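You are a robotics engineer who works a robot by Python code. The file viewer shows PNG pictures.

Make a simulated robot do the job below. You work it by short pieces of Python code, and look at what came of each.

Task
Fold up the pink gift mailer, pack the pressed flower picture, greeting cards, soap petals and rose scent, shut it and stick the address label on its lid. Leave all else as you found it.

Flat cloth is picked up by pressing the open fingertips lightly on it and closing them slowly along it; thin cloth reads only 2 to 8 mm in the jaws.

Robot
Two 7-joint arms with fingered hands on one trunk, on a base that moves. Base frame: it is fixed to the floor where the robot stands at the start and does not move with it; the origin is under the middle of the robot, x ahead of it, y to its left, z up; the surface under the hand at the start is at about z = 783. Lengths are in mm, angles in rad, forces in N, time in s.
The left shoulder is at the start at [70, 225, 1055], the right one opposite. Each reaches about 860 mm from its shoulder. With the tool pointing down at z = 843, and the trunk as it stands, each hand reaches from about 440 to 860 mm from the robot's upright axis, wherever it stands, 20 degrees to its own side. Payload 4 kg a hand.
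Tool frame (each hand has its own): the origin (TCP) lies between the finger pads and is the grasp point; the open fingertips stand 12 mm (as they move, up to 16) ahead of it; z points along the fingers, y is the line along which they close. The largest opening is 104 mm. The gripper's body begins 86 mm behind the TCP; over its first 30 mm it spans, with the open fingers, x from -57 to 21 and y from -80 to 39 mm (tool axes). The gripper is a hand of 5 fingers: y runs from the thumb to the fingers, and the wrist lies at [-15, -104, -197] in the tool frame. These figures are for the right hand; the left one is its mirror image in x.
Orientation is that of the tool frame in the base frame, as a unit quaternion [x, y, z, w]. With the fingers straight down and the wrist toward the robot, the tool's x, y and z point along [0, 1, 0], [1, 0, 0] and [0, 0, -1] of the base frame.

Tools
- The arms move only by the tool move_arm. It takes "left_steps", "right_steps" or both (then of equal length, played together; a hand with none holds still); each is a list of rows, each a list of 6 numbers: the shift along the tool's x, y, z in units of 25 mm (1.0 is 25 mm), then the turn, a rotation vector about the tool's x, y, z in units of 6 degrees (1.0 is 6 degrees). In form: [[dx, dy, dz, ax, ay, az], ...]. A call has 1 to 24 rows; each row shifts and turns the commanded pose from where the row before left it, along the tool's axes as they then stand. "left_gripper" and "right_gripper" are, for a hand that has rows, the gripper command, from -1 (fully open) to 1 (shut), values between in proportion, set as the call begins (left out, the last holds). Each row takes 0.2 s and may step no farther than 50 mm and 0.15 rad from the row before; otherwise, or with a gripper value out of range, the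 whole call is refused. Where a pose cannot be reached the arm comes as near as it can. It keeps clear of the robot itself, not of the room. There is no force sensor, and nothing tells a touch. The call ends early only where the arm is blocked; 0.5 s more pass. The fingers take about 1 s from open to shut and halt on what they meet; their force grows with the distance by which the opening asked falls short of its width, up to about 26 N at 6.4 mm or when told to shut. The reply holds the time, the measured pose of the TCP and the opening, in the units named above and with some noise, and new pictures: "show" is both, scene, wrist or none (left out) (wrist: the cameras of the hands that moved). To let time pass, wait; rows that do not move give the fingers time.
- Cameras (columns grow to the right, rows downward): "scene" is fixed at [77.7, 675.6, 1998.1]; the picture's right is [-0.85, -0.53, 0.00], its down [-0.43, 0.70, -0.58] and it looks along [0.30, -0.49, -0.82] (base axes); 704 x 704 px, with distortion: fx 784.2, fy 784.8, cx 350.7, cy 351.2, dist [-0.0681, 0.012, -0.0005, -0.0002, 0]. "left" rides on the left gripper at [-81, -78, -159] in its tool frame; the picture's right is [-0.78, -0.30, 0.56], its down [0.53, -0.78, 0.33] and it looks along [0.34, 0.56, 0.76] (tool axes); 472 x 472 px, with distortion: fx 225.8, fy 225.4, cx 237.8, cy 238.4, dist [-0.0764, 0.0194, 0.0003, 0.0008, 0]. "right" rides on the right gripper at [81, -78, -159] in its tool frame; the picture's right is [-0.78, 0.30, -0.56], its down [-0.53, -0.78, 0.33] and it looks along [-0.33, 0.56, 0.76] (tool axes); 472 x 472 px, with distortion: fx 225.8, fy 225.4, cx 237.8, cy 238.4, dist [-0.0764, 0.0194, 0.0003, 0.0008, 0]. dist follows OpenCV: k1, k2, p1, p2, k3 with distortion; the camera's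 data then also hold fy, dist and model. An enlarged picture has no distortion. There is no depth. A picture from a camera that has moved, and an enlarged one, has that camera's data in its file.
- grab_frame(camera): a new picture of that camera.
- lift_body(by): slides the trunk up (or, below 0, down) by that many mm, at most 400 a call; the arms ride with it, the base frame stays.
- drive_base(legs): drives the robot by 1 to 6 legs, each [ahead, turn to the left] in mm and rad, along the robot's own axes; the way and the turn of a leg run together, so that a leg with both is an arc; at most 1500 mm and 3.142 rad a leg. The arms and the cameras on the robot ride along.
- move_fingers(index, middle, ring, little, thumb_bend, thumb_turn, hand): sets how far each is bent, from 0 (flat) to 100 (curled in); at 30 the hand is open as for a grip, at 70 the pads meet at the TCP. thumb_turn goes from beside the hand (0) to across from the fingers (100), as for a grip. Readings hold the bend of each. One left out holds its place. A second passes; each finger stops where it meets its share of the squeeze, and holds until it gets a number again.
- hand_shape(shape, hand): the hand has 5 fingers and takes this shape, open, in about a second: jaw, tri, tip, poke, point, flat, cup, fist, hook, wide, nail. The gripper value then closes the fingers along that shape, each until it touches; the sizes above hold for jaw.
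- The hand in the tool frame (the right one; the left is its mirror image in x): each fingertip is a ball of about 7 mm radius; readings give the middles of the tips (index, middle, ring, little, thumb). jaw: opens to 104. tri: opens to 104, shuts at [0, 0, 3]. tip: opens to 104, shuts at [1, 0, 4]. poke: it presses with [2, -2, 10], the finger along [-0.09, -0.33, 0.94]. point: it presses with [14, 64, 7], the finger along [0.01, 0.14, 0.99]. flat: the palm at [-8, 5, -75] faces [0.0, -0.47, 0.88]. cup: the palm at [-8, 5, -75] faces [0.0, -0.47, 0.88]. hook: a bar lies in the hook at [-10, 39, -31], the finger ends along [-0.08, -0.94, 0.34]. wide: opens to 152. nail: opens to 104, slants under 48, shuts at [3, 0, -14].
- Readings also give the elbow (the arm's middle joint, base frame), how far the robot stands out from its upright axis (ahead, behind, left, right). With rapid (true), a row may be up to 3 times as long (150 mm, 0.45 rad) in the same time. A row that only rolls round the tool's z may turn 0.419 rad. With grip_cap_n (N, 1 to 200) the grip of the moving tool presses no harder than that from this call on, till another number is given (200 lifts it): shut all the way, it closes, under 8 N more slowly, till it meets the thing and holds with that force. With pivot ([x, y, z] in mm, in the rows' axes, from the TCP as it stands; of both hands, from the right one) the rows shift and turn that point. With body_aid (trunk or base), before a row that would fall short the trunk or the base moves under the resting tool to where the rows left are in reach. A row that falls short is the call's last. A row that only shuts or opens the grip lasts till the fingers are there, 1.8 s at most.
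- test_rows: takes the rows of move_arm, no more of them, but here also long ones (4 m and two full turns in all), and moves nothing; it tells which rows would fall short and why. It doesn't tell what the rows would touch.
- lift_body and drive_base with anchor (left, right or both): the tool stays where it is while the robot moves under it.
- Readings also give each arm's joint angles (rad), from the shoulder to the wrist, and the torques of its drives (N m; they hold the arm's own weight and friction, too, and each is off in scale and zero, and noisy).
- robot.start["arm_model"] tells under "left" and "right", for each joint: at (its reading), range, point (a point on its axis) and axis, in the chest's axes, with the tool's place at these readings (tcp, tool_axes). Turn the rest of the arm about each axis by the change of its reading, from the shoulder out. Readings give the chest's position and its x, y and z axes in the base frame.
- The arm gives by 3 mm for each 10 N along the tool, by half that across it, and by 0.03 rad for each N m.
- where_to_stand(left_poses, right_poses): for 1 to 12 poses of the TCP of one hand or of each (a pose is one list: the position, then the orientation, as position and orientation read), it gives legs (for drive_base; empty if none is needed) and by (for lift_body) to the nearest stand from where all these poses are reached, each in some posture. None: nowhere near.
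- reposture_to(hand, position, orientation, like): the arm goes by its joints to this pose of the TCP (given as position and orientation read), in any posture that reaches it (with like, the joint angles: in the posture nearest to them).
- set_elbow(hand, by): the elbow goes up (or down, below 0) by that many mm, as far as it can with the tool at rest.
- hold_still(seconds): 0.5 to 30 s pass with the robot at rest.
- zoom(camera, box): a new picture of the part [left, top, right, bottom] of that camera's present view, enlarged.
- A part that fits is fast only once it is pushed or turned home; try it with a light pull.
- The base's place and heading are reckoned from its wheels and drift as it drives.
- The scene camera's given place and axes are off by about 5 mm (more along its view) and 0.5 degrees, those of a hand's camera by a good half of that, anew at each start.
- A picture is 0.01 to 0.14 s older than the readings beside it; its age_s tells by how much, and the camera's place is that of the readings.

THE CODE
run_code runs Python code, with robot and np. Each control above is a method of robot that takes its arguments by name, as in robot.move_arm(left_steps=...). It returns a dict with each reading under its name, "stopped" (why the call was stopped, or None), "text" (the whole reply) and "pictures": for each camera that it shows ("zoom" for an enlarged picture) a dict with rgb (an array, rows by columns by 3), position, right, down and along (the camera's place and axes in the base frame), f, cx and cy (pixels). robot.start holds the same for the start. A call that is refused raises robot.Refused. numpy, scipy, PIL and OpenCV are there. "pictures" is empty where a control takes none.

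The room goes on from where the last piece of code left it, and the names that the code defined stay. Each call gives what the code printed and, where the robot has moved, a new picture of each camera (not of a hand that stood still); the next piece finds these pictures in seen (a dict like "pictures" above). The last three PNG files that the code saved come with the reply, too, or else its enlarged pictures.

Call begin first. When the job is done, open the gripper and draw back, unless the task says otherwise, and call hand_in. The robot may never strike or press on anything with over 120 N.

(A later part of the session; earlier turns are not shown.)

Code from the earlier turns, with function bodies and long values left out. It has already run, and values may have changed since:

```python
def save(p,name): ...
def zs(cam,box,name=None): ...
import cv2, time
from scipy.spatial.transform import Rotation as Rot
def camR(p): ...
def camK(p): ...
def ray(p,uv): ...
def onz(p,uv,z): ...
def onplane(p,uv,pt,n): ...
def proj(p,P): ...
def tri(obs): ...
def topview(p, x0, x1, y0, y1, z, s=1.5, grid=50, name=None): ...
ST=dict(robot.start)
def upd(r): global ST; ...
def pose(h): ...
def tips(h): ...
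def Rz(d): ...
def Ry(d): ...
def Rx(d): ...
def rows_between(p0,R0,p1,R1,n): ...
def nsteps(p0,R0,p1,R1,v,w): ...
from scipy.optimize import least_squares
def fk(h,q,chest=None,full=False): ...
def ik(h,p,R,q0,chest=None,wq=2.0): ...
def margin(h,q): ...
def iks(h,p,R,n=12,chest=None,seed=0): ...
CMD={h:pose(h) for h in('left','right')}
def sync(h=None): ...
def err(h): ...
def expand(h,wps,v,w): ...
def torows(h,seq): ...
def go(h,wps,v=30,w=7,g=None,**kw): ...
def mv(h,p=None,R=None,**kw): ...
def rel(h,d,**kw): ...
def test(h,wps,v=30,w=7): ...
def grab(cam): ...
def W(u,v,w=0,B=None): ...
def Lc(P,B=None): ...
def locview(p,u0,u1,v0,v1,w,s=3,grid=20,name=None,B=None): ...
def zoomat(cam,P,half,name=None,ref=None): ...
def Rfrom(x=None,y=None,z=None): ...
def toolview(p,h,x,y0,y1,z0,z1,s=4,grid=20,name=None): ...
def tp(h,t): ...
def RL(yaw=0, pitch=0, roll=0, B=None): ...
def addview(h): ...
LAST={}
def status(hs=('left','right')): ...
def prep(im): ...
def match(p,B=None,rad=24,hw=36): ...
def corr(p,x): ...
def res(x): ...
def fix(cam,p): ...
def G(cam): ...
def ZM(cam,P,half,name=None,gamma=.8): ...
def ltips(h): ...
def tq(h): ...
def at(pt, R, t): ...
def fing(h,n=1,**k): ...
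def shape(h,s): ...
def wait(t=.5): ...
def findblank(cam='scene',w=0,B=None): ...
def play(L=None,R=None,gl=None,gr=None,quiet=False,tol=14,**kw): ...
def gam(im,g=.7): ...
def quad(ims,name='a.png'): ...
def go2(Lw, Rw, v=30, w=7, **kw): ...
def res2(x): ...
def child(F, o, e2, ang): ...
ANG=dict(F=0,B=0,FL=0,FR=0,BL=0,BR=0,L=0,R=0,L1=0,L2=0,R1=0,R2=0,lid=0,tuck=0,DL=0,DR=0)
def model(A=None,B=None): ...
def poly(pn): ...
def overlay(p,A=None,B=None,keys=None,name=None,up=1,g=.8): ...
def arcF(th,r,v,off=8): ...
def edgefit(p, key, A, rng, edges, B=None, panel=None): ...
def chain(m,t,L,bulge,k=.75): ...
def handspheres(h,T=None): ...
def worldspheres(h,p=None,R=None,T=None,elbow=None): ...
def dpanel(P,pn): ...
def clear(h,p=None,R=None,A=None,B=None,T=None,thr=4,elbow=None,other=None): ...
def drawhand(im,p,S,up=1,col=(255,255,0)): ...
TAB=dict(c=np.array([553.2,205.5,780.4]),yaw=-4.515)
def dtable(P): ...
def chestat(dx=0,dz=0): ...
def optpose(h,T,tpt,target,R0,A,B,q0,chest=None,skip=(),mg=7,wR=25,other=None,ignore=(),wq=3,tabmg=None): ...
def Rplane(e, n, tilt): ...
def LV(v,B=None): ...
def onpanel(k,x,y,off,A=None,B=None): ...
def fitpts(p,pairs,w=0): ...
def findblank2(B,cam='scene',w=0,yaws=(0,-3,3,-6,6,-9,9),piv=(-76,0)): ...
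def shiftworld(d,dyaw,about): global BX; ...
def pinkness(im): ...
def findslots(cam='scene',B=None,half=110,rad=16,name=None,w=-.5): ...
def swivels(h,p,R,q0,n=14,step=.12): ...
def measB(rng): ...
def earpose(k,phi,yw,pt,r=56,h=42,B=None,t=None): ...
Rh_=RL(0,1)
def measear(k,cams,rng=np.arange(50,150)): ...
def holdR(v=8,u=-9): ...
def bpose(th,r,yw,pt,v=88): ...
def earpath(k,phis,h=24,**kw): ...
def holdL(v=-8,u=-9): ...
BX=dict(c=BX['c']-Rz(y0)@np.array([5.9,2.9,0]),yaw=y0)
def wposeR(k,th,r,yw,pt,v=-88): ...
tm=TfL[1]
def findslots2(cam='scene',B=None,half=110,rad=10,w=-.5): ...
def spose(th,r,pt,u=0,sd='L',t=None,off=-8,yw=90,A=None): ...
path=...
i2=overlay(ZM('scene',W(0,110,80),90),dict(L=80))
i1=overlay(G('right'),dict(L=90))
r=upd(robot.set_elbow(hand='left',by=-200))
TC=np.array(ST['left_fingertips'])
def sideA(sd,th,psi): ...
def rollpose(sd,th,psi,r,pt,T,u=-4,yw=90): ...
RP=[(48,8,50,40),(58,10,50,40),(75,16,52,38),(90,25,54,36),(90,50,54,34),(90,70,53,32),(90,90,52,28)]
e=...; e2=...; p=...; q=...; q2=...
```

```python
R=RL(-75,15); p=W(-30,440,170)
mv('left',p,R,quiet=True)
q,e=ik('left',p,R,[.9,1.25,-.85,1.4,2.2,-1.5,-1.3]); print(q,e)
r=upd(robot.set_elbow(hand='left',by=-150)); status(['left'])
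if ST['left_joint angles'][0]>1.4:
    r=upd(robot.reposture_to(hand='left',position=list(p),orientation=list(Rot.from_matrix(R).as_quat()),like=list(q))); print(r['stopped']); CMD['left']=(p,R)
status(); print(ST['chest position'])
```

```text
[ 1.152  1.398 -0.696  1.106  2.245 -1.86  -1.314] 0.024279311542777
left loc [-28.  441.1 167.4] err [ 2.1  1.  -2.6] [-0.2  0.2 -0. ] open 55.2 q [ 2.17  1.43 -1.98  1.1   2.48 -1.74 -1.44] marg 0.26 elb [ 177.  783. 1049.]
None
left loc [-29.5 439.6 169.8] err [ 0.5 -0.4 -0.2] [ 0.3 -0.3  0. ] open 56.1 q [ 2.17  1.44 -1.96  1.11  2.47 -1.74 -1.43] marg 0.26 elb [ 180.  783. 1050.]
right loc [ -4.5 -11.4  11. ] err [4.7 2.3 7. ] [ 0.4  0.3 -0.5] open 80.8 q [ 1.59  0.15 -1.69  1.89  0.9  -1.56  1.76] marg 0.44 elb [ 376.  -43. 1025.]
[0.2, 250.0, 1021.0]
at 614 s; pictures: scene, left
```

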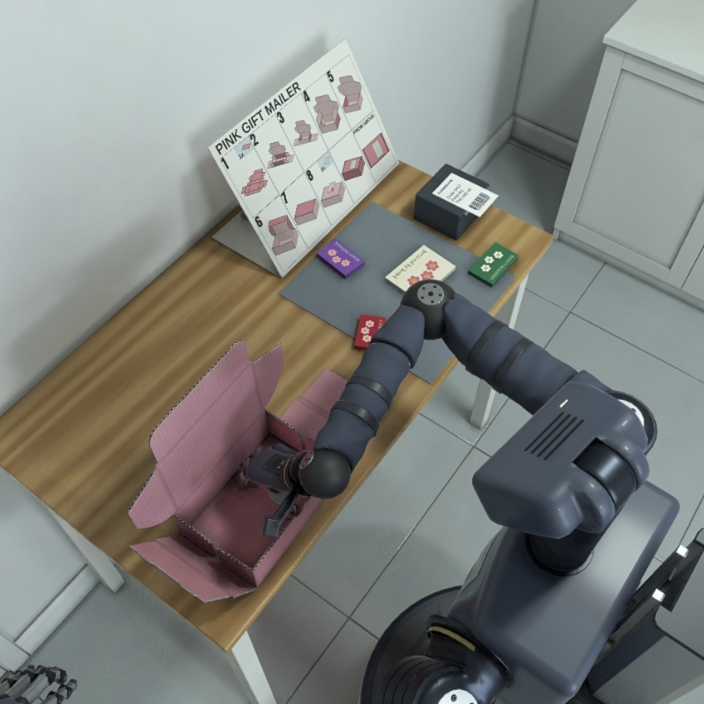

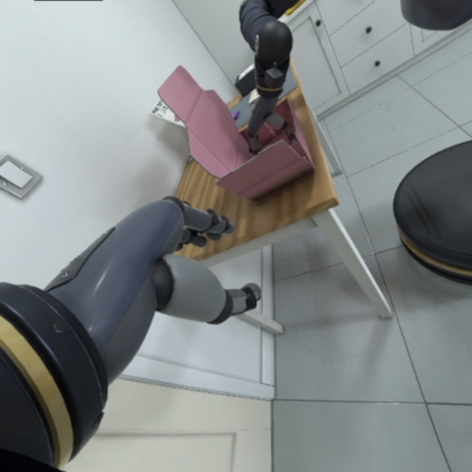

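```python
R=RL(-80,10); p=W(-10,290,200)
mv('left',p,R)
r=upd(robot.set_elbow(hand='left',by=-150)); status(['left']); print(r['text'][:200])
p,R=pose('left')
for i,q,el in swivels('left',p,R,ST['left_joint angles'],n=5,step=.4): print(i,q.round(2),Lc(el).round(0),margin('left',q).min().round(2))
```

```text
left loc [ -9.5 289.2 199.8] err [ 0.5 -0.8 -0.2] [-0.1 -0.1 -0.1] open 56.1 q [ 2.22  1.35 -1.94  1.52  2.45 -1.5  -1.11] marg 0.41 elb [ 200.  775. 1068.]
left loc [ -9.1 289.3 200.9] err [ 0.9 -0.8  0.9] [ 0.  -0.2 -0.1] open 56.1 q [ 1.95  1.36 -1.6   1.53  2.38 -1.53 -1.06] marg 0.47 elb [ 206.  776. 1055.]
time: 618.9
left_position: [492.2, 578.0, 982.9]
left_orientation: [0.995, 0.056, 0.007, 0.087]
left_opening: 56.1
left_shape: fingers
left_bend: [31.0, 30.0, 30.0, 31.0, 44.0, 98.0]
left_fingertips: 
-5 [ 2.67  1.24 -2.54  1.52  2.63 -1.4  -1.25] [-324.  461.  335.] 0.03
-4 [ 2.67  1.24 -2.54  1.52  2.63 -1.4  -1.25] [-324.  461.  335.] 0.03
-3 [ 2.65  1.25 -2.51  1.52  2.62 -1.4  -1.24] [-324.  462.  332.] 0.06
-2 [ 2.43  1.31 -2.21  1.52  2.52 -1.45 -1.16] [-319.  467.  307.] 0.35
-1 [ 2.2   1.34 -1.91  1.52  2.44 -1.5  -1.11] [-313.  469.  288.] 0.42
1 [ 1.7   1.35 -1.3   1.52  2.32 -1.58 -1.02] [-302.  469.  256.] 0.43
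2 [ 1.46  1.32 -1.    1.52  2.26 -1.63 -0.98] [-294.  467.  239.] 0.38
3 [ 1.24  1.27 -0.7   1.52  2.18 -1.69 -0.93] [-283.  462.  217.] 0.31
4 [ 1.06  1.17 -0.4   1.52  2.07 -1.8  -0.86] [-265.  451.  189.] 0.21
5 [ 0.97  1.02 -0.15  1.52  1.93 -1.95 -0.79] [-237.  429.  156.] 0.06
at 619 s; pictures: scene, left
```

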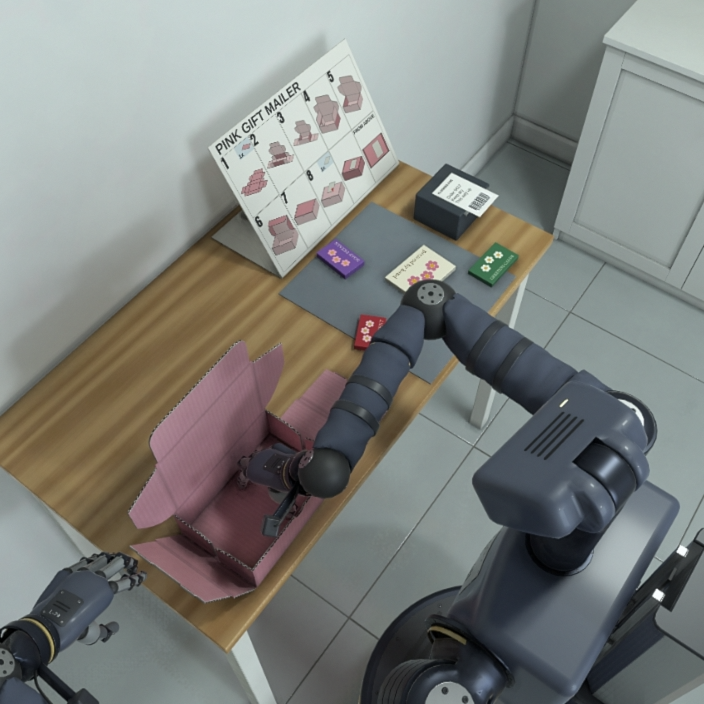

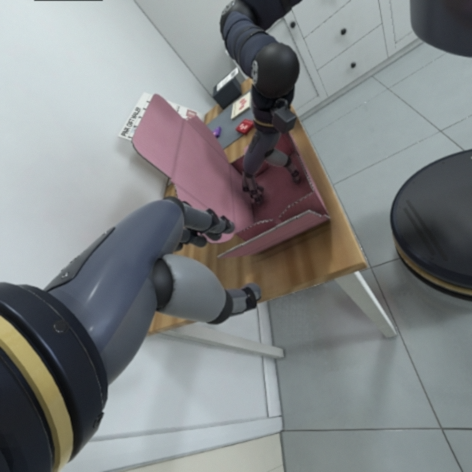

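```python
for i in range(5):
    r=upd(robot.set_elbow(hand='left',by=-60)); print(np.round(ST['left_joint angles'],2),ST['left_elbow'])
    if ST['left_joint angles'][0]<1.2: break
RP=[(46,8,50,34,80),(58,10,50,34,84),(75,16,52,34,88),(90,25,54,34,90),(90,50,54,33,90),(90,70,53,31,90),(90,90,52,28,90)]
path=[rollpose('L',a,b,c,d,TC,yw=e) for a,b,c,d,e in RP]
print(test('left',[(path[0][0]+LV([0,35,30]),path[0][1])]+path))
```

```text
[ 1.95  1.36 -1.6   1.53  2.38 -1.53 -1.06] [205.7, 775.7, 1054.7]
[ 1.95  1.36 -1.6   1.53  2.38 -1.53 -1.06] [205.7, 775.7, 1054.7]
[ 1.95  1.36 -1.6   1.53  2.38 -1.53 -1.06] [205.7, 775.7, 1054.7]
[ 1.95  1.36 -1.6   1.53  2.38 -1.53 -1.06] [205.7, 775.7, 1054.7]
[ 1.95  1.36 -1.6   1.53  2.38 -1.53 -1.06] [205.7, 775.7, 1054.7]
every row is in reach
left fingertips at the last pose, as now bent (base frame): [[475.0, 354.0, 872.0], [492.0, 350.0, 872.0], [508.0, 350.0, 876.0], [525.0, 361.0, 892.0], [479.0, 416.0, 838.0]]
at 628 s; pictures: scene
```

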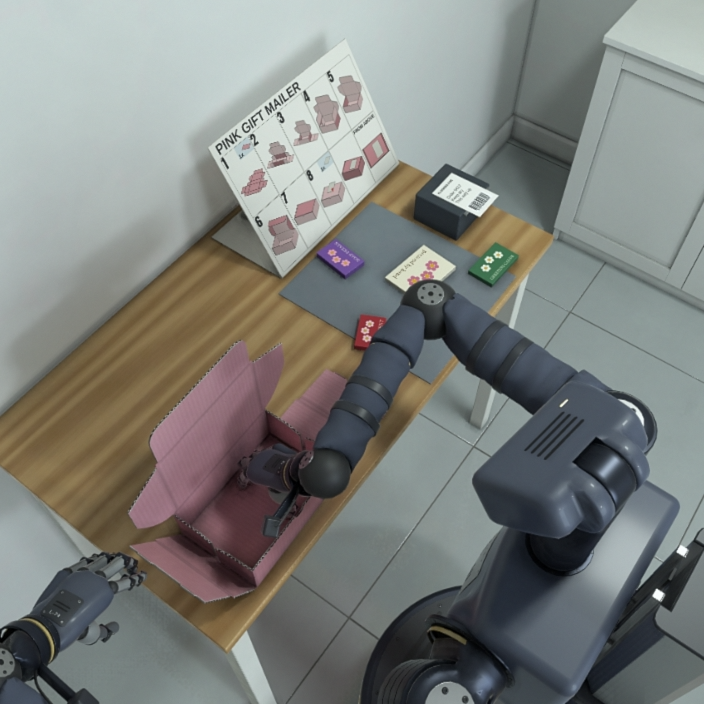

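```python
def play(L=None,R=None,gl=None,gr=None,quiet=False,tol=14,**kw):
    seqs={h:s for h,s in(('left',L),('right',R)) if s}
    n=max(len(s) for s in seqs.values())
    for h in seqs: seqs[h]=list(seqs[h])+[seqs[h][-1]]*(n-len(seqs[h]))
    for i in range(0,n,24):
        a=dict(kw)
        for h,s in seqs.items(): a[h+'_steps']=torows(h,s[i:i+24])
        tt=robot.test_rows(**{k:v for k,v in a.items() if k.endswith('_steps')})['text']
        if 'fall short' in tt: print(tt.split('\n')[0]); raise RuntimeError('rows out of reach; nothing moved in this chunk')
        if i==0:
            if gl is not None: a['left_gripper']=gl
            if gr is not None: a['right_gripper']=gr
        r=upd(robot.move_arm(**a)); LAST['r']=r
        for h,s in seqs.items(): CMD[h]=s[i:i+24][-1]
        extra=[l for l in r['text'].split('\n') if not l.startswith(('time','left_','right_','trunk travel','robot x','stands out','chest')) and 'joints allow a turn' not in l]
        if extra: print('TEXT:',extra)
        bad=r['stopped'] or any(np.linalg.norm(err(h)[0])>tol or np.linalg.norm(err(h)[1])>5 for h in seqs)
        if bad:
            print('STOPPED/OFF',r['stopped']); status(list(seqs)); LAST['cmd']=dict(CMD); LAST['seq']={h:s[i:i+24] for h,s in seqs.items()}
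            if r['stopped']:
                for h in seqs: sync(h)
            else:
                d=[sum(np.linalg.norm(s[i:i+24][j][0]-pose(h)[0]) for h,s in seqs.items()) for j in range(len(a[list(seqs)[0]+'_steps']))]
                j=int(np.argmin(d)); print('nearest row',j,'of',len(d),round(d[j],1))
                for h,s in seqs.items(): CMD[h]=s[i:i+24][j]
            raise RuntimeError('move not completed')
    if not quiet: status(list(seqs))
    return True
go('left',[(path[0][0]+LV([0,30,30]),path[0][1]),path[0]],v=15,w=4); print(ST['chest position'])
go('left',path[1:4],v=8,w=3); 
i1=overlay(ZM('scene',W(0,110,80),90),sideA('L',90,25))
go('left',path[4:6],v=7,w=3)
i2=overlay(ZM('scene',W(0,110,80),90),sideA('L',90,70)); i3=overlay(G('right'),sideA('L',90,70)); i4=overlay(G('left'),sideA('L',90,70)); quad([i1,i2,i3,i4])
```

```text
left loc [-14.4 263.1  66.4] err [0.9 0.8 0. ] [ 0.1 -0.1  0.1] open 56.1 q [ 1.52  1.47 -1.73  1.57  2.85 -1.22 -1.67] marg 0.01 elb [ 178.  787. 1015.]
[-0.3, 250.1, 1020.7]
left loc [ -6.4 153.2 108. ] err [0.2 0.5 1.9] [ 0.  -0.3  0.2] open 56.1 q [ 1.55  1.29 -1.64  1.69  2.8  -1.13 -1.52] marg 0.06 elb [ 232.  766. 1023.]
left loc [ -6.4 121.   82.1] err [0.2 0.5 0.9] [-0.1 -0.  -0. ] open 56.2 q [ 1.53  1.24 -1.65  1.75  2.73 -1.02 -1.46] marg 0.13 elb [ 247.  760. 1012.]
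at 637 s; pictures: scene, left, a.png
```

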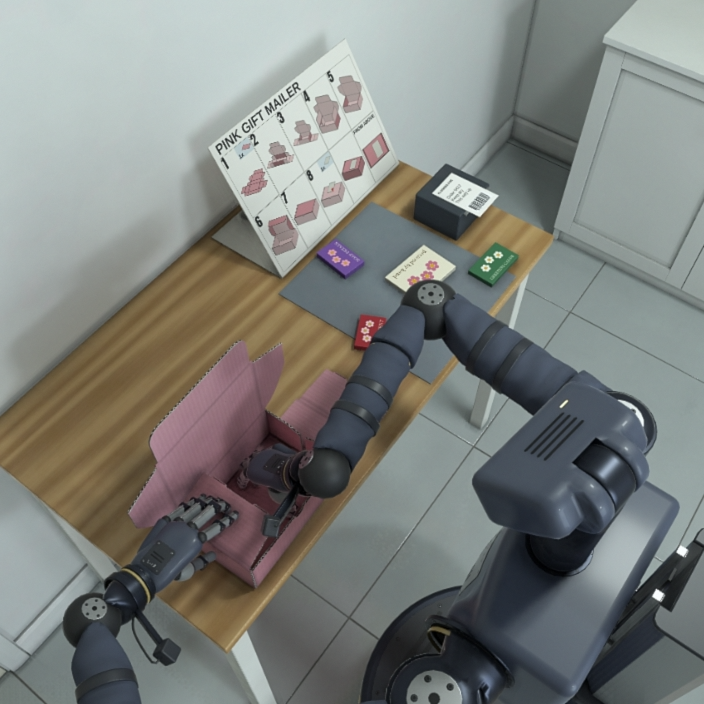

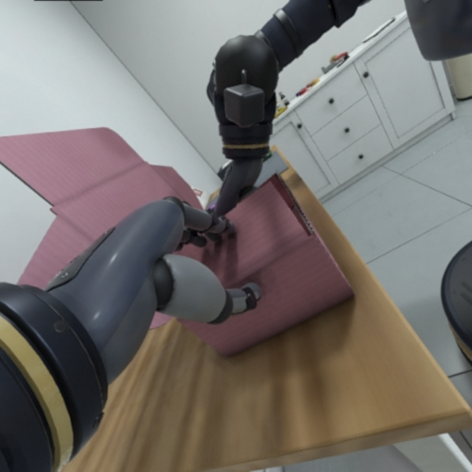

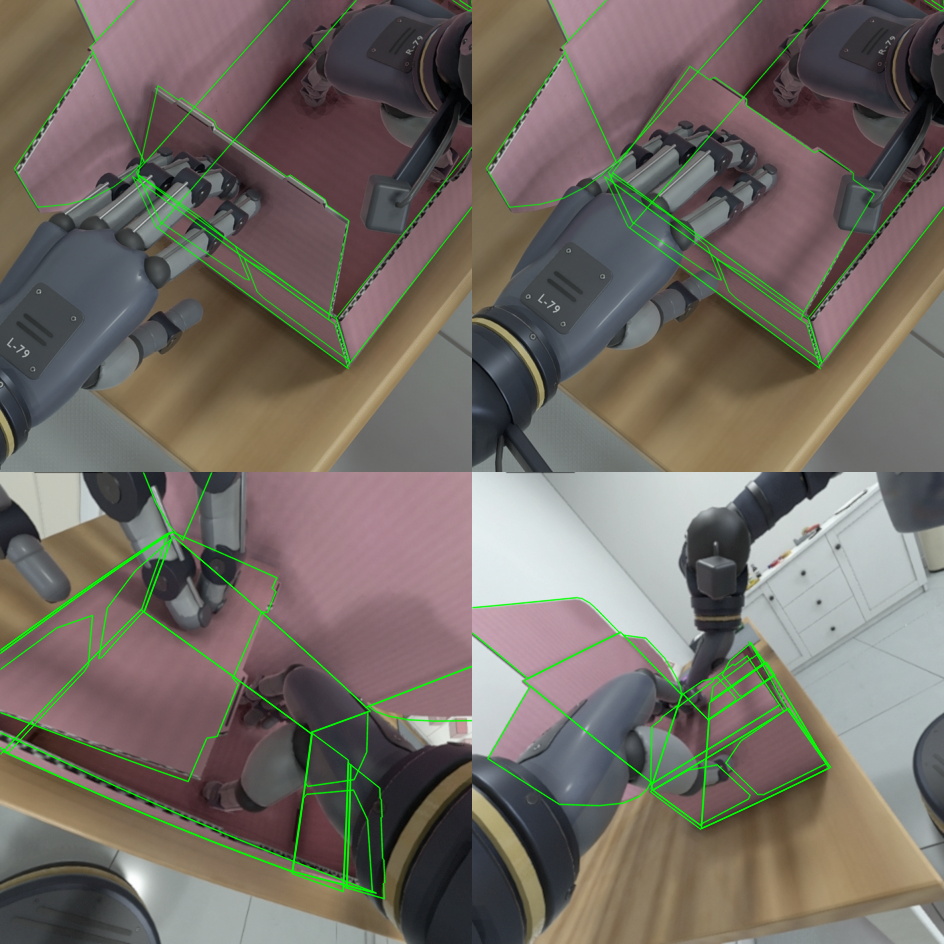

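```python
go('left',path[6:],v=6,w=3); print(ltips('left').round(1))
th_=TC[4]
def thumbpose(v,w,pt,u=-12,sd='L',T=None):
    sg=1 if sd=='L' else -1; R=RL(-sg*90,pt); return at(W(u,sg*v,w),R,(TC if T is None else T)[4]),R
for pt,w in[(20,55),(10,55),(0,55),(-5,52)]:
    p,R=thumbpose(126,w,pt); print(pt,Lc(p+R@TC[1]).round(0),clear('left',p,R,sideA('L',90,90+(28-pt)*1.05),thr=3,other=worldspheres('right')))
go('left',[thumbpose(126,55,20)],v=5,w=2); print(ltips('left').round(1))
quad([gam(ZM('scene',W(-70,80,75),40)['rgb']),gam(ZM('scene',W(70,80,75),40)['rgb']),gam(ZM('right',W(-40,70,75),110)['rgb']),gam(ZM('left',W(-70,90,75),70)['rgb'])])
```

```text
left loc [ -5.8 116.4  66.6] err [0.7 0.3 1. ] [-0.  -0.2  0.2] open 59.1 q [ 1.53  1.22 -1.66  1.76  2.66 -0.99 -1.43] marg 0.2 elb [ 255.  759. 1014.]
[[-12.5  62.2  92.8]
 [  5.7  61.7  91.7]
 [ 20.9  64.3  95. ]
 [ 36.9  75.6 111.5]
 [-11.4 126.9  56.3]]
20 [ 6. 57. 81.] {'thumbT-L': -1.4, 'middleT-L2': 1.4, 'thumbT-FL': 1.9, 'indexT-L2': 2.6}
10 [ 6. 54. 68.] {'thumbT-L': -1.6, 'middleT-L2': 1.3, 'thumbT-FL': 1.7, 'indexT-L2': 2.5}
0 [ 6. 52. 56.] {'thumbT-L': -1.7, 'thumbT-FL': 1.6, 'middleT-L2': 2.1}
-5 [ 6. 53. 46.] {'thumbT-L': -1.7, 'middleT-L2': 0.3, 'indexT-L2': 1.4, 'thumbT-FL': 1.6}
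left loc [ -4.8 114.9  64.9] err [0.8 1.5 0.3] [-0.1 -0.2  0.1] open 55.0 q [ 1.61  1.19 -1.69  1.79  2.5  -0.99 -1.27] marg 0.36 elb [ 261.  751. 1025.]
[[-10.4  59.8  81.9]
 [  6.6  57.2  82.2]
 [ 21.9  59.3  85.8]
 [ 37.9  68.2 103.7]
 [-10.1 125.6  58.9]]
at 640 s; pictures: scene, left, a.png
```

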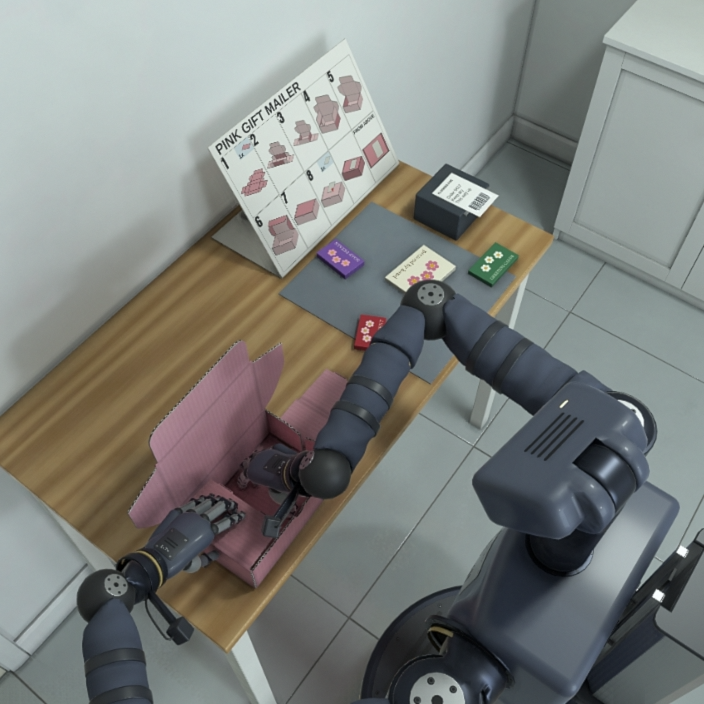

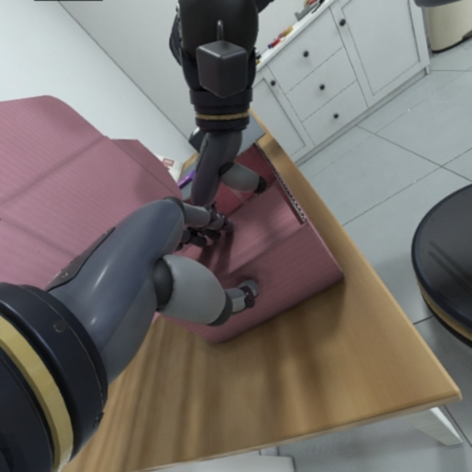

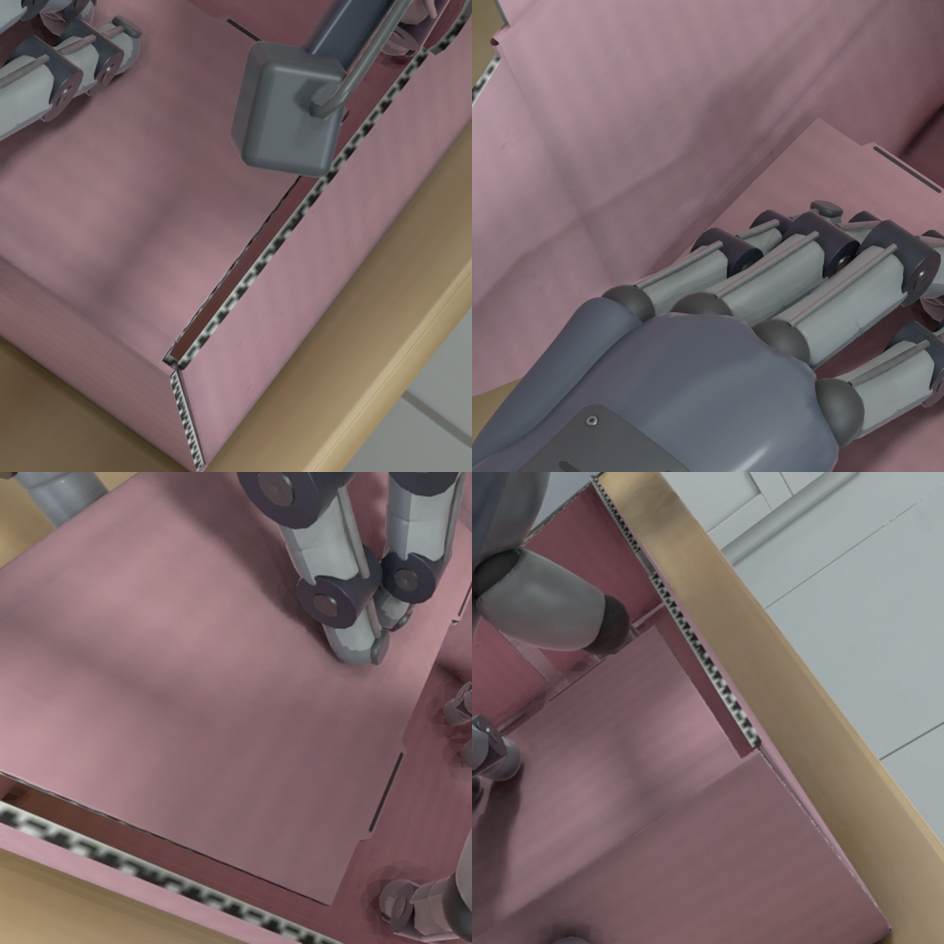

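```python
go('left',[thumbpose(126,55,10),thumbpose(126,53,0),thumbpose(126,48,-3)],v=5,w=2); print(ltips('left').round(1))
i1=gam(G('right')['rgb'])
fing('left',1,index=40,middle=41,ring=42,little=30); print(ltips('left').round(1))
go('left',[thumbpose(126,38,-3)],v=4,quiet=True)
i2=gam(G('right')['rgb'])
fing('left',1,index=50,middle=51,ring=52); print(ltips('left').round(1))
go('left',[thumbpose(126,30,-2)],v=4,quiet=True); print(ltips('left').round(1))
i3=gam(G('right')['rgb']); i4=gam(ZM('scene',W(0,100,50),70)['rgb']); quad([i1,i2,i3,i4])
```

```text
left loc [ -5.1 109.8  52.8] err [ 0.3 -0.8  0.9] [-0.  -0.3  0.3] open 60.0 q [ 1.81  1.03 -1.83  1.86  2.11 -1.06 -0.86] marg 0.65 elb [ 299.  722. 1060.]
[[-10.2  51.2  46.3]
 [  6.   50.6  45.7]
 [ 21.9  50.6  50.2]
 [ 37.9  51.8  70.2]
 [ -7.8 126.7  50. ]]
[[-11.   62.6  46.4]
 [  6.7  63.5  46.4]
 [ 22.7  67.6  51. ]
 [ 39.   54.1  69.7]
 [ -8.5 123.8  50.8]]
[[-13.4  77.1  35.9]
 [  4.6  86.8  39.3]
 [ 20.9  81.9  40.9]
 [ 37.6  54.   59.4]
 [ -7.3 122.2  42.6]]
[[-13.   76.6  29.2]
 [  5.5  70.4  29.2]
 [ 21.3  80.3  33.9]
 [ 37.9  53.8  53.2]
 [ -4.1 126.7  32.9]]
at 647 s; pictures: scene, left, a.png
```

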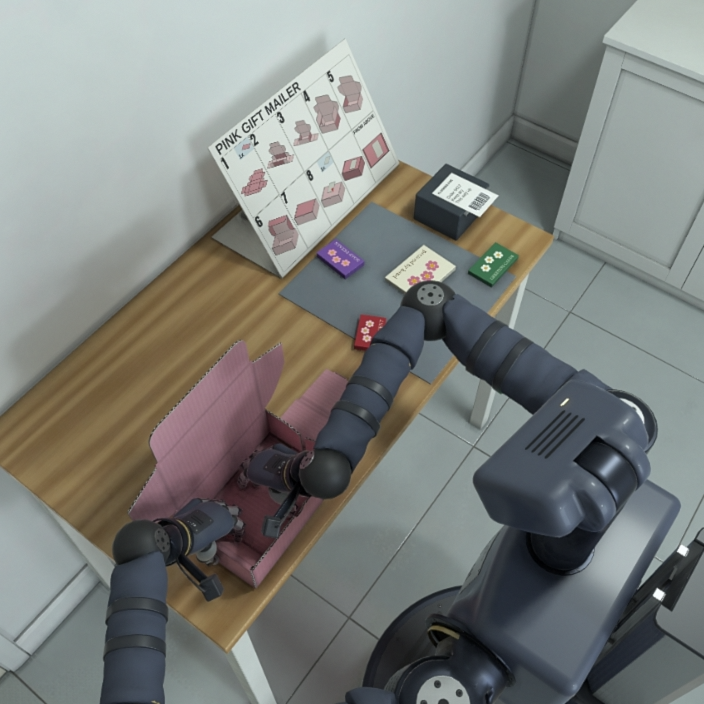

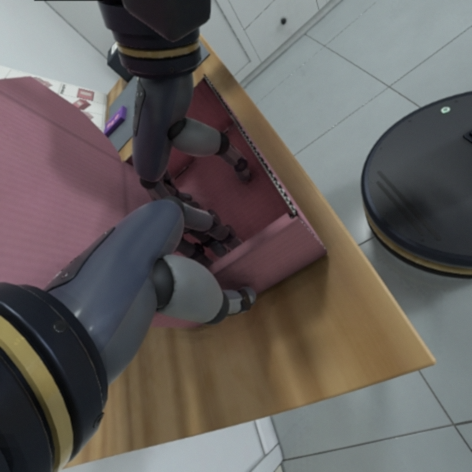

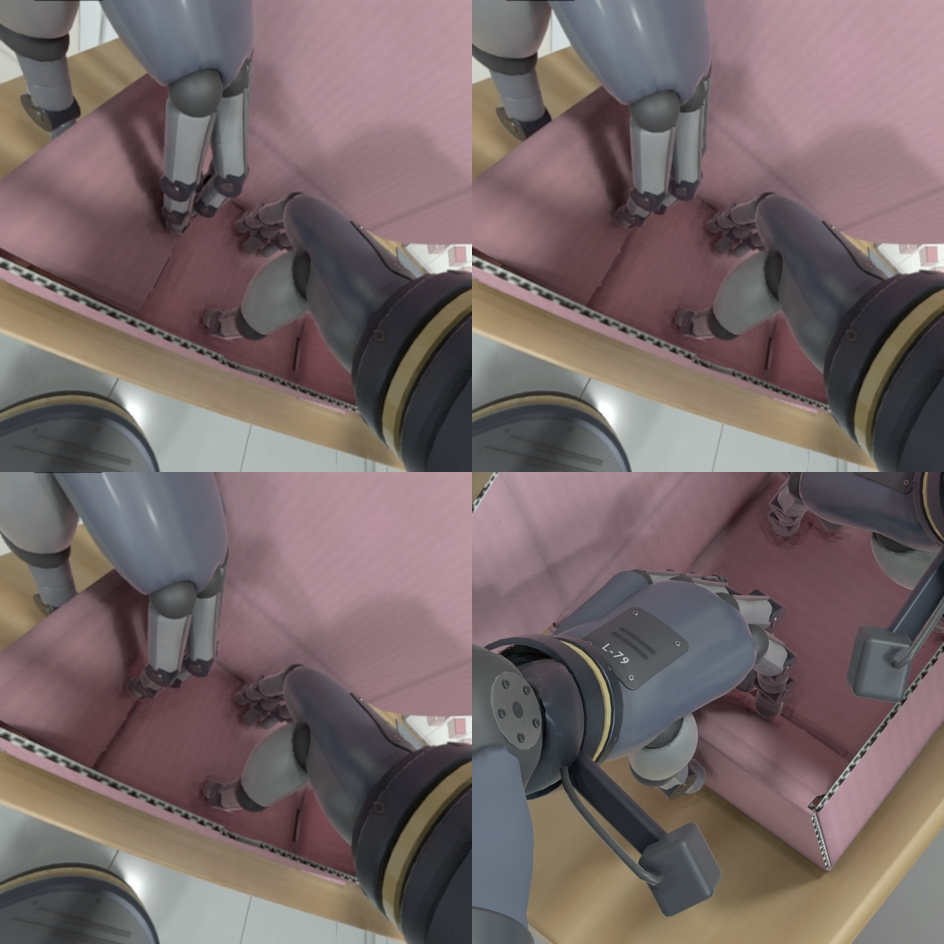

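```python
ims=[]
for b in(58,64,72):
    fing('left',1,index=b,middle=b,ring=b+1); wait(.5); print(b,ltips('left')[[0,1,2,4]].round(1).tolist(),ST['left_bend'])
    ims.append(gam(ZM('right',W(0,105,20),85)['rgb'],.55))
ims.append(gam(ZM('scene',W(-30,115,50),60)['rgb'])); quad(ims)
```

```text
58 [[-11.8, 87.0, 29.7], [4.6, 87.4, 29.5], [20.9, 89.2, 33.2], [-6.9, 124.1, 33.4]] [57.0, 58.0, 59.0, 30.0, 64.0, 100.0]
64 [[-12.4, 90.1, 28.7], [5.7, 89.2, 28.1], [22.5, 91.9, 32.3], [-6.3, 125.7, 31.5]] [58.0, 59.0, 61.0, 30.0, 67.0, 100.0]
72 [[-13.0, 91.7, 28.3], [4.8, 91.2, 30.1], [20.8, 93.8, 33.7], [-5.7, 125.2, 32.2]] [61.0, 63.0, 65.0, 30.0, 63.0, 100.0]
at 652 s; pictures: scene, left, a.png
```

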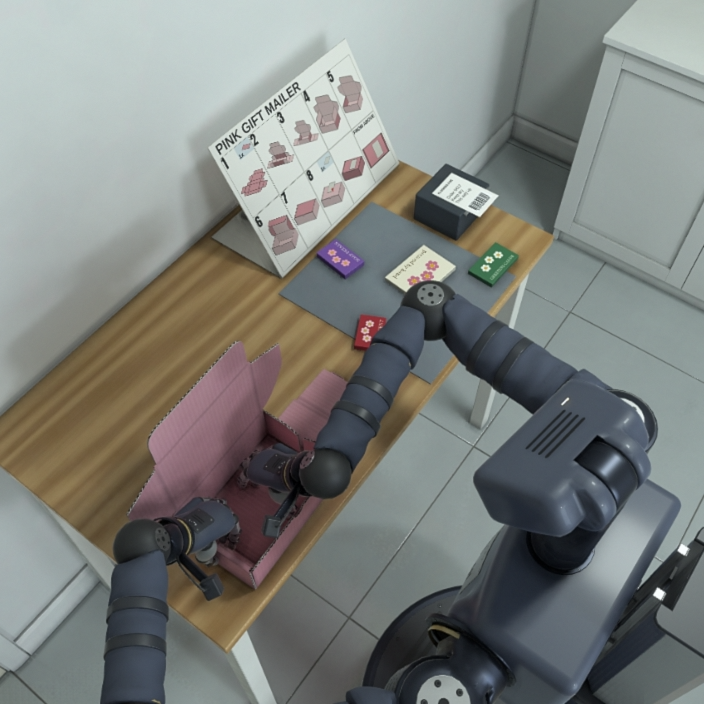

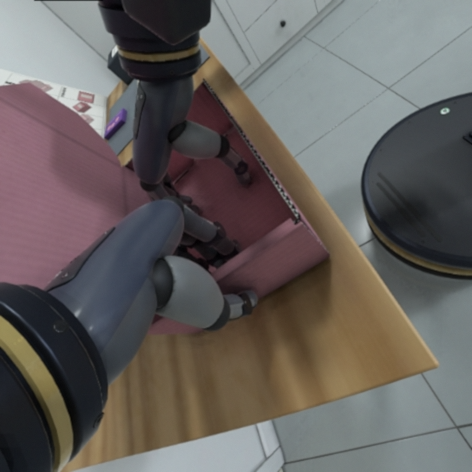

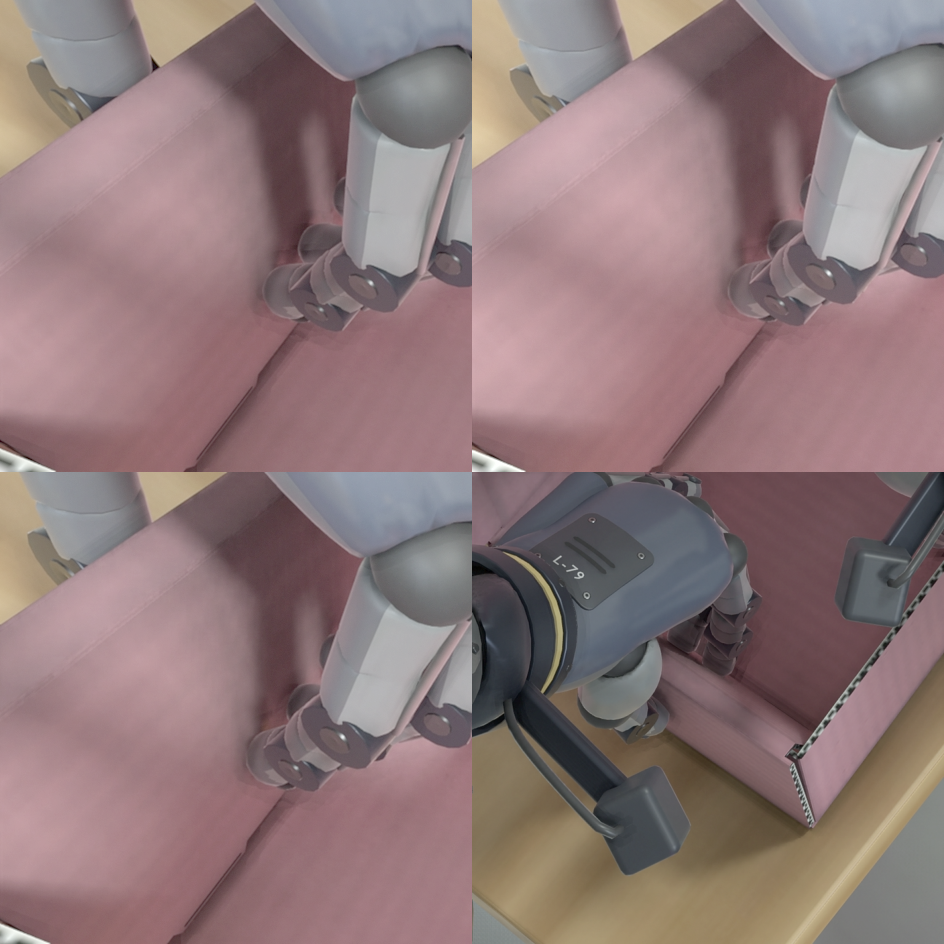

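```python
fing('left',1,index=60,middle=60,ring=61)
p0,R0=CMD['left']; print(Lc(p0))
go('left',[(W(-6,113,21),RL(-90,0))],v=4,quiet=True); print(ltips('left')[[0,1,2,4]].round(1).tolist())
go('left',[(None,None)]*8,g=1); print(ltips('left')[[0,1,2,4]].round(1).tolist(),ST['left_bend'],ST['left_opening'],ST['left_shape'])
quad([gam(ZM('right',W(0,105,20),85)['rgb'],.55),gam(ZM('scene',W(-30,115,50),60)['rgb'])])
```

```text
[ -5.5   110.645  34.167]
[[-11.4, 89.9, 20.9], [6.7, 89.9, 23.2], [23.0, 89.5, 27.9], [-4.9, 128.8, 23.3]]
left loc [ -6.4 112.5  22.2] err [-0.4 -0.5  1.2] [-0.1  0.  -0. ] open 7.0 q [ 1.71  1.06 -1.82  1.85  2.12 -1.   -0.95] marg 0.67 elb [ 294.  728. 1044.]
[[-11.4, 105.0, 16.8], [4.0, 103.5, 21.8], [20.4, 104.0, 22.8], [-7.5, 122.7, 20.7]] [68.0, 70.0, 70.0, 70.0, 65.0, 100.0] 7.0 jaw
at 657 s; pictures: scene, left, a.png
```

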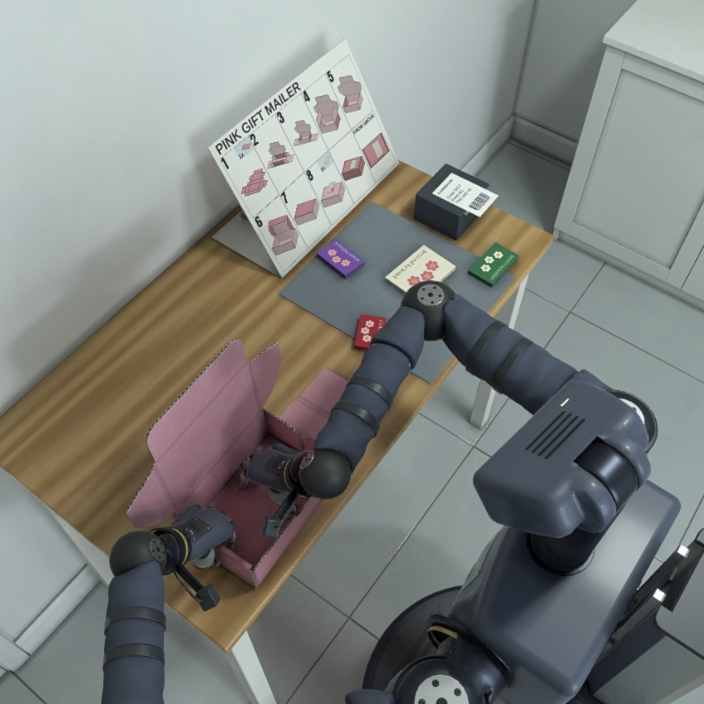

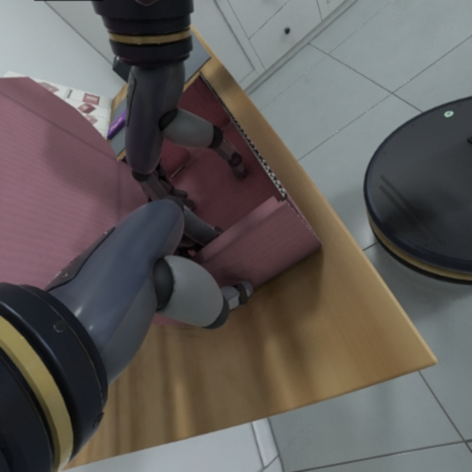

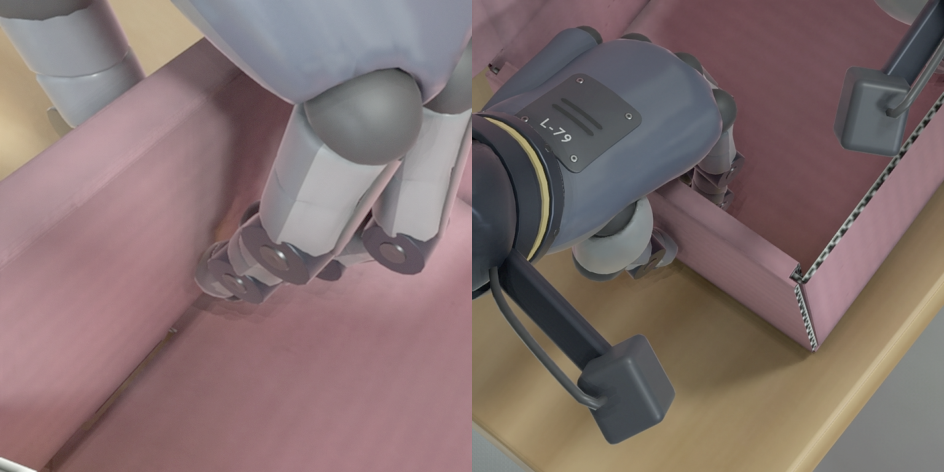

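```python
go('left',[(None,None)]*4,g=.3,quiet=True)
go('left',[(W(-6,113,125),None),(W(-20,260,160),RL(-60,0))],v=18,quiet=True); wait(2)
ANG.update(L=90,L1=90,L2=90)
quad([gam(ZM('right',W(0,112,20),100)['rgb'],.55),overlay(ZM('scene',W(0,60,50),100))])
```

```text
at 664 s; pictures: scene, left, a.png
```

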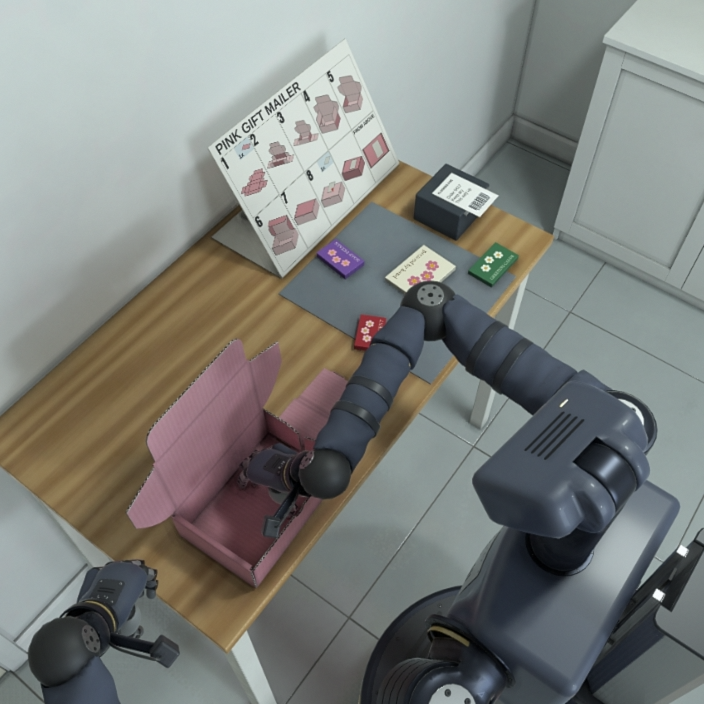

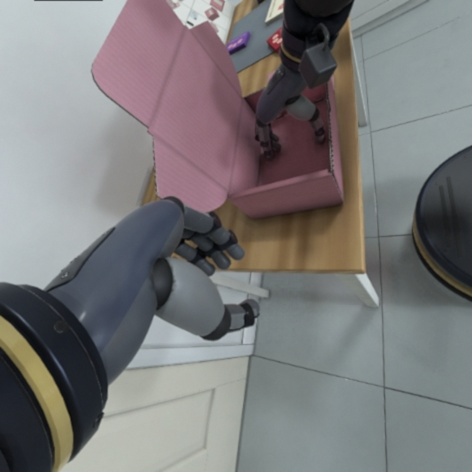

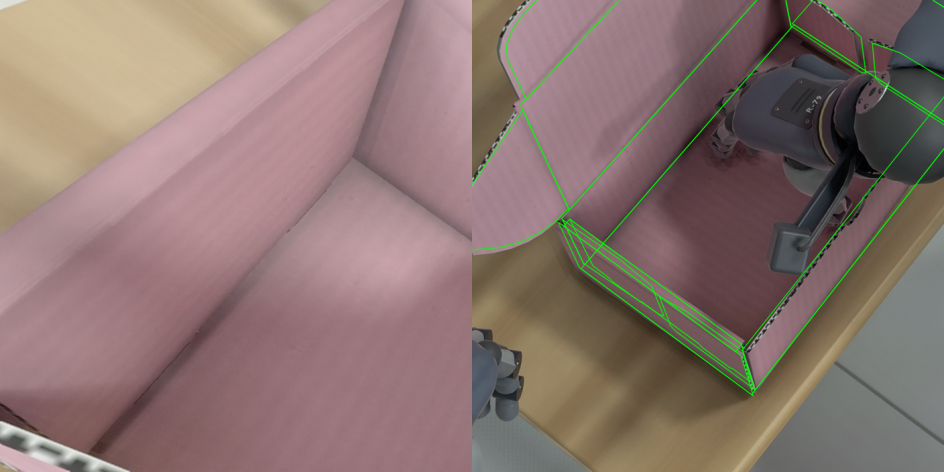

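```python
go('right',[(W(-11,-14,20),Rh_),(W(-13,-14,130),Rh_),(W(-40,-130,170),RL(25,0))],v=20,quiet=True)
go('left',[(W(-30,240,170),RL(-40,0))],quiet=True)
def gradmaps(p,sg=1.2):
    g=cv2.GaussianBlur(np.log(p['rgb'].astype(np.float32)+8),(0,0),sg); return cv2.Sobel(g,cv2.CV_32F,1,0),cv2.Sobel(g,cv2.CV_32F,0,1)
def corners_fit(obs,B0):
    # obs: (picture, pixel, local xyz)
    def f(x):
        B=dict(c=B0['c']+[x[0],x[1],0],yaw=B0['yaw']+x[2]); return np.concatenate([(proj(p,W(*L,B))[0]-uv)*np.linalg.norm(W(*L,B)-p['position'])/p['f'] for p,uv,L in obs])
    s=least_squares(f,[0,0,0]); print('fit',s.x.round(2),'res',s.fun.round(1)); return dict(c=B0['c']+[s.x[0],s.x[1],0],yaw=B0['yaw']+s.x[2])
# static reference for drift: mat corners seen by the right hand camera
def matcorners(cam,guess,half=30):
    out=[]
    for P in guess:
        z=ZM(cam,P,half); B=dict(c=np.array([P[0],P[1],782.]),yaw=TAB['yaw']); out.append(locview(z,-25,25,-25,25,P[2]-782,s=5,grid=0,B=B))
    return out
MATC=[W(*x,TAB) for x in[(-170,-289,1.5),(190,-289,1.5)]]
s_=G('scene'); print(Lc(onz(s_,[[430,382],[279,293],[369,202]],782),TAB))
print(findslots2('scene'))
quad([overlay(ZM('scene',W(0,0,40),130)),overlay(G('right')),overlay(G('left'))])
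```

```text
[[-164.612 -289.032    1.6  ]
 [ 191.848 -289.506    1.6  ]
 [ 195.143 -603.648    1.6  ]]
[((40.7, 111.8), 0.43, -7.0, -5.3), ((-40.7, 111.8), 0.6, 10.0, 10.0), ((40.7, -111.8), 0.92, 5.3, 1.3), ((-40.7, -111.8), 0.82, 8.0, -0.7)]
at 669 s; pictures: scene, right, left, a.png
```

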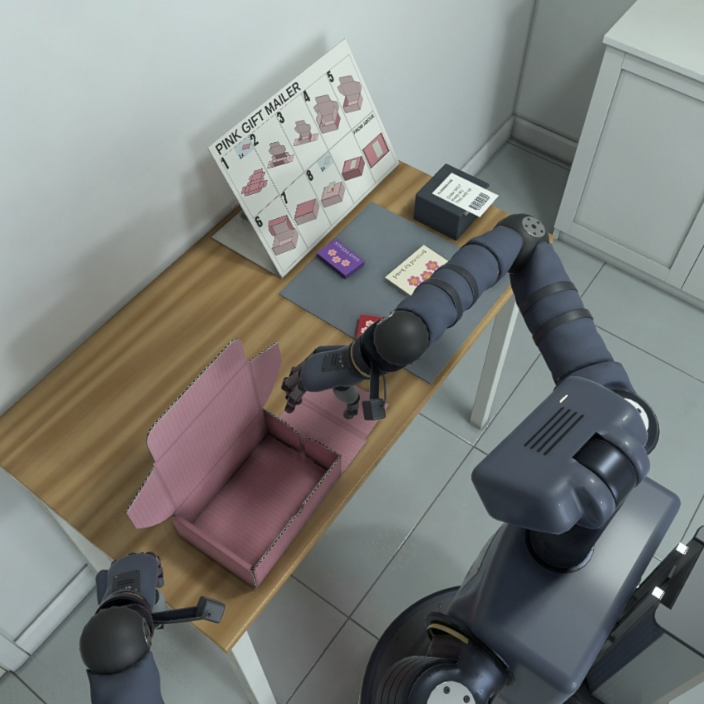

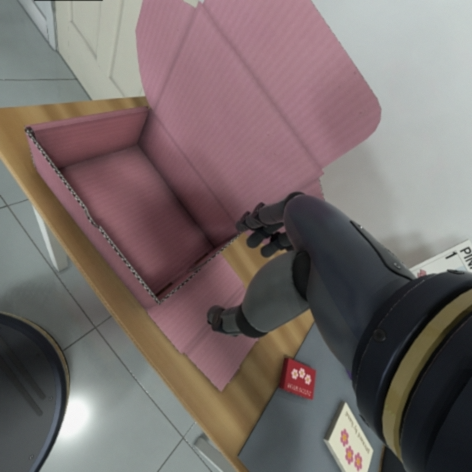

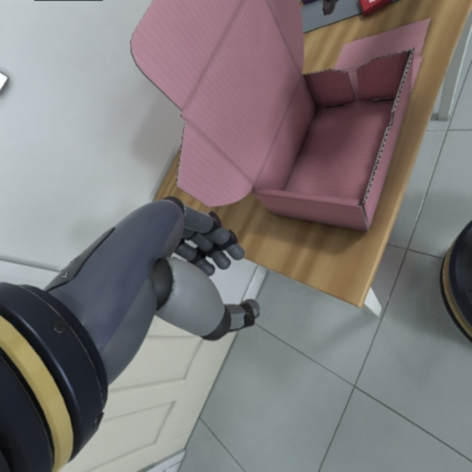

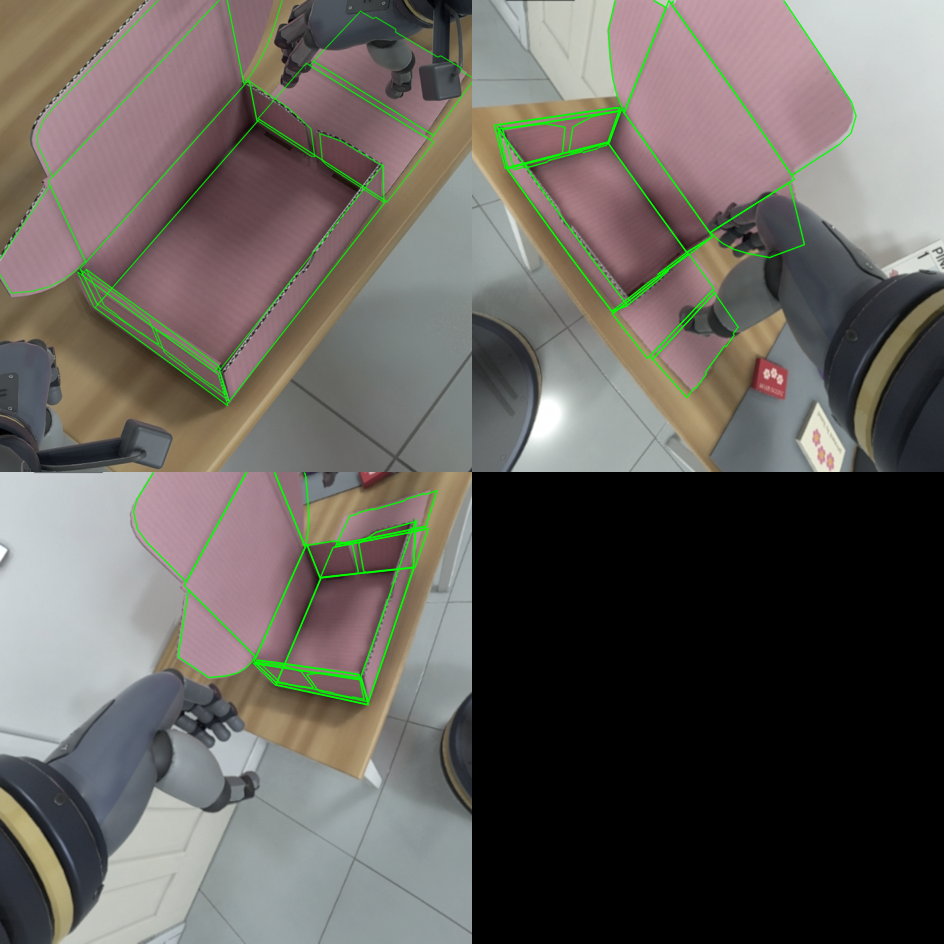

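```python
def sample(p,P):
    uv=proj(p,P).astype(np.float32); return cv2.remap(p['rgb'],uv[None,:,0],uv[None,:,1],cv2.INTER_LINEAR)[0]
def ispink(c):
    c=c.astype(np.float32)+2; return (c[...,2]-c[...,1])/c.sum(-1)+.35*(c[...,0]-c[...,1])/c.sum(-1)
def findbox(cam='scene',B=None,edges='FL',rng=18,w=-1.6,half=125,verbose=True):
    B=dict(B or BX); p=ZM(cam,W(0,0,20,B),half) if cam=='scene' else G(cam)
    for it in range(2):
        rows=[];rhs=[]; ds=np.arange(-rng,rng,.25)
        for e in edges:
            for s_ in np.linspace(-1,1,17):
                o,n={'F':((-77.3,100*s_),(-1,0)),'L':((62*s_,119.6),(0,1)),'R':((62*s_,-119.6),(0,-1))}[e]
                P=np.array([W(o[0]+n[0]*d,o[1]+n[1]*d,w,B) for d in ds]); v=cv2.GaussianBlur(ispink(sample(p,P))[None],(0,0),2)[0]
                g=-np.gradient(v); i=int(np.argmax(g))
                if 12<i<len(ds)-13 and v[i-12]>.015 and v[i-12]-v[i+12]>.03: rows.append([n[0],n[1],np.radians(1)*(-o[1]*n[0]+o[0]*n[1])]); rhs.append(ds[i])
        A=np.array(rows);b=np.array(rhs)
        if len(b)<8: print('findbox: too few'); return B
        x=least_squares(lambda x:A@x-b,[0,0,0],loss='cauchy',f_scale=.7).x; r=A@x-b
        B=dict(c=W(x[0],x[1],0,B),yaw=B['yaw']+x[2]); rng=8
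    if verbose: print('box',cam,B['c'].round(1),round(B['yaw'],2),'n',(np.abs(A[:,0])>0).sum(),(np.abs(A[:,1])>0).sum(),'inl',(np.abs(r)<1).sum())
    return B
BX=findbox(); b1=findbox('left')
r=upd(robot.drive_base(legs=[[-100,0]])); print(r['stopped'],r['robot x, y, heading'],r['chest position']); sync()
go2([(W(-30,240,170),RL(-40,0))],[(W(-40,-130,170),RL(25,0))])
b2=findbox('left')
```

```text
box scene [486.3 289.1 782. ] -1.94 n 17 17 inl 34
box left [486.2 289.6 782. ] -1.82 n 17 17 inl 34
None [-99.2, 260.9, -0.088] [-94.9, 259.7, 1028.7]
left loc [-31.3 241.2 171.2] err [-1.2  1.2  1.2] [-0.2  0.2 -0.2] open 36.9 q [ 1.91  1.24 -1.64  1.76  1.81 -1.16 -0.12] marg 0.76 elb [ 137.  775. 1076.]
right loc [ -43.4 -131.3  171.8] err [-3.4 -1.1  1.8] [ 0.1 -0.3  0.1] open 76.0 q [ 1.68  0.6  -1.35  1.84  1.28 -1.35  0.78] marg 0.66 elb [ 214. -165. 1071.]
box left [488.  290.2 782. ] -1.76 n 17 17 inl 33
at 672 s; pictures: scene, right, left, 906_zoom.png
```

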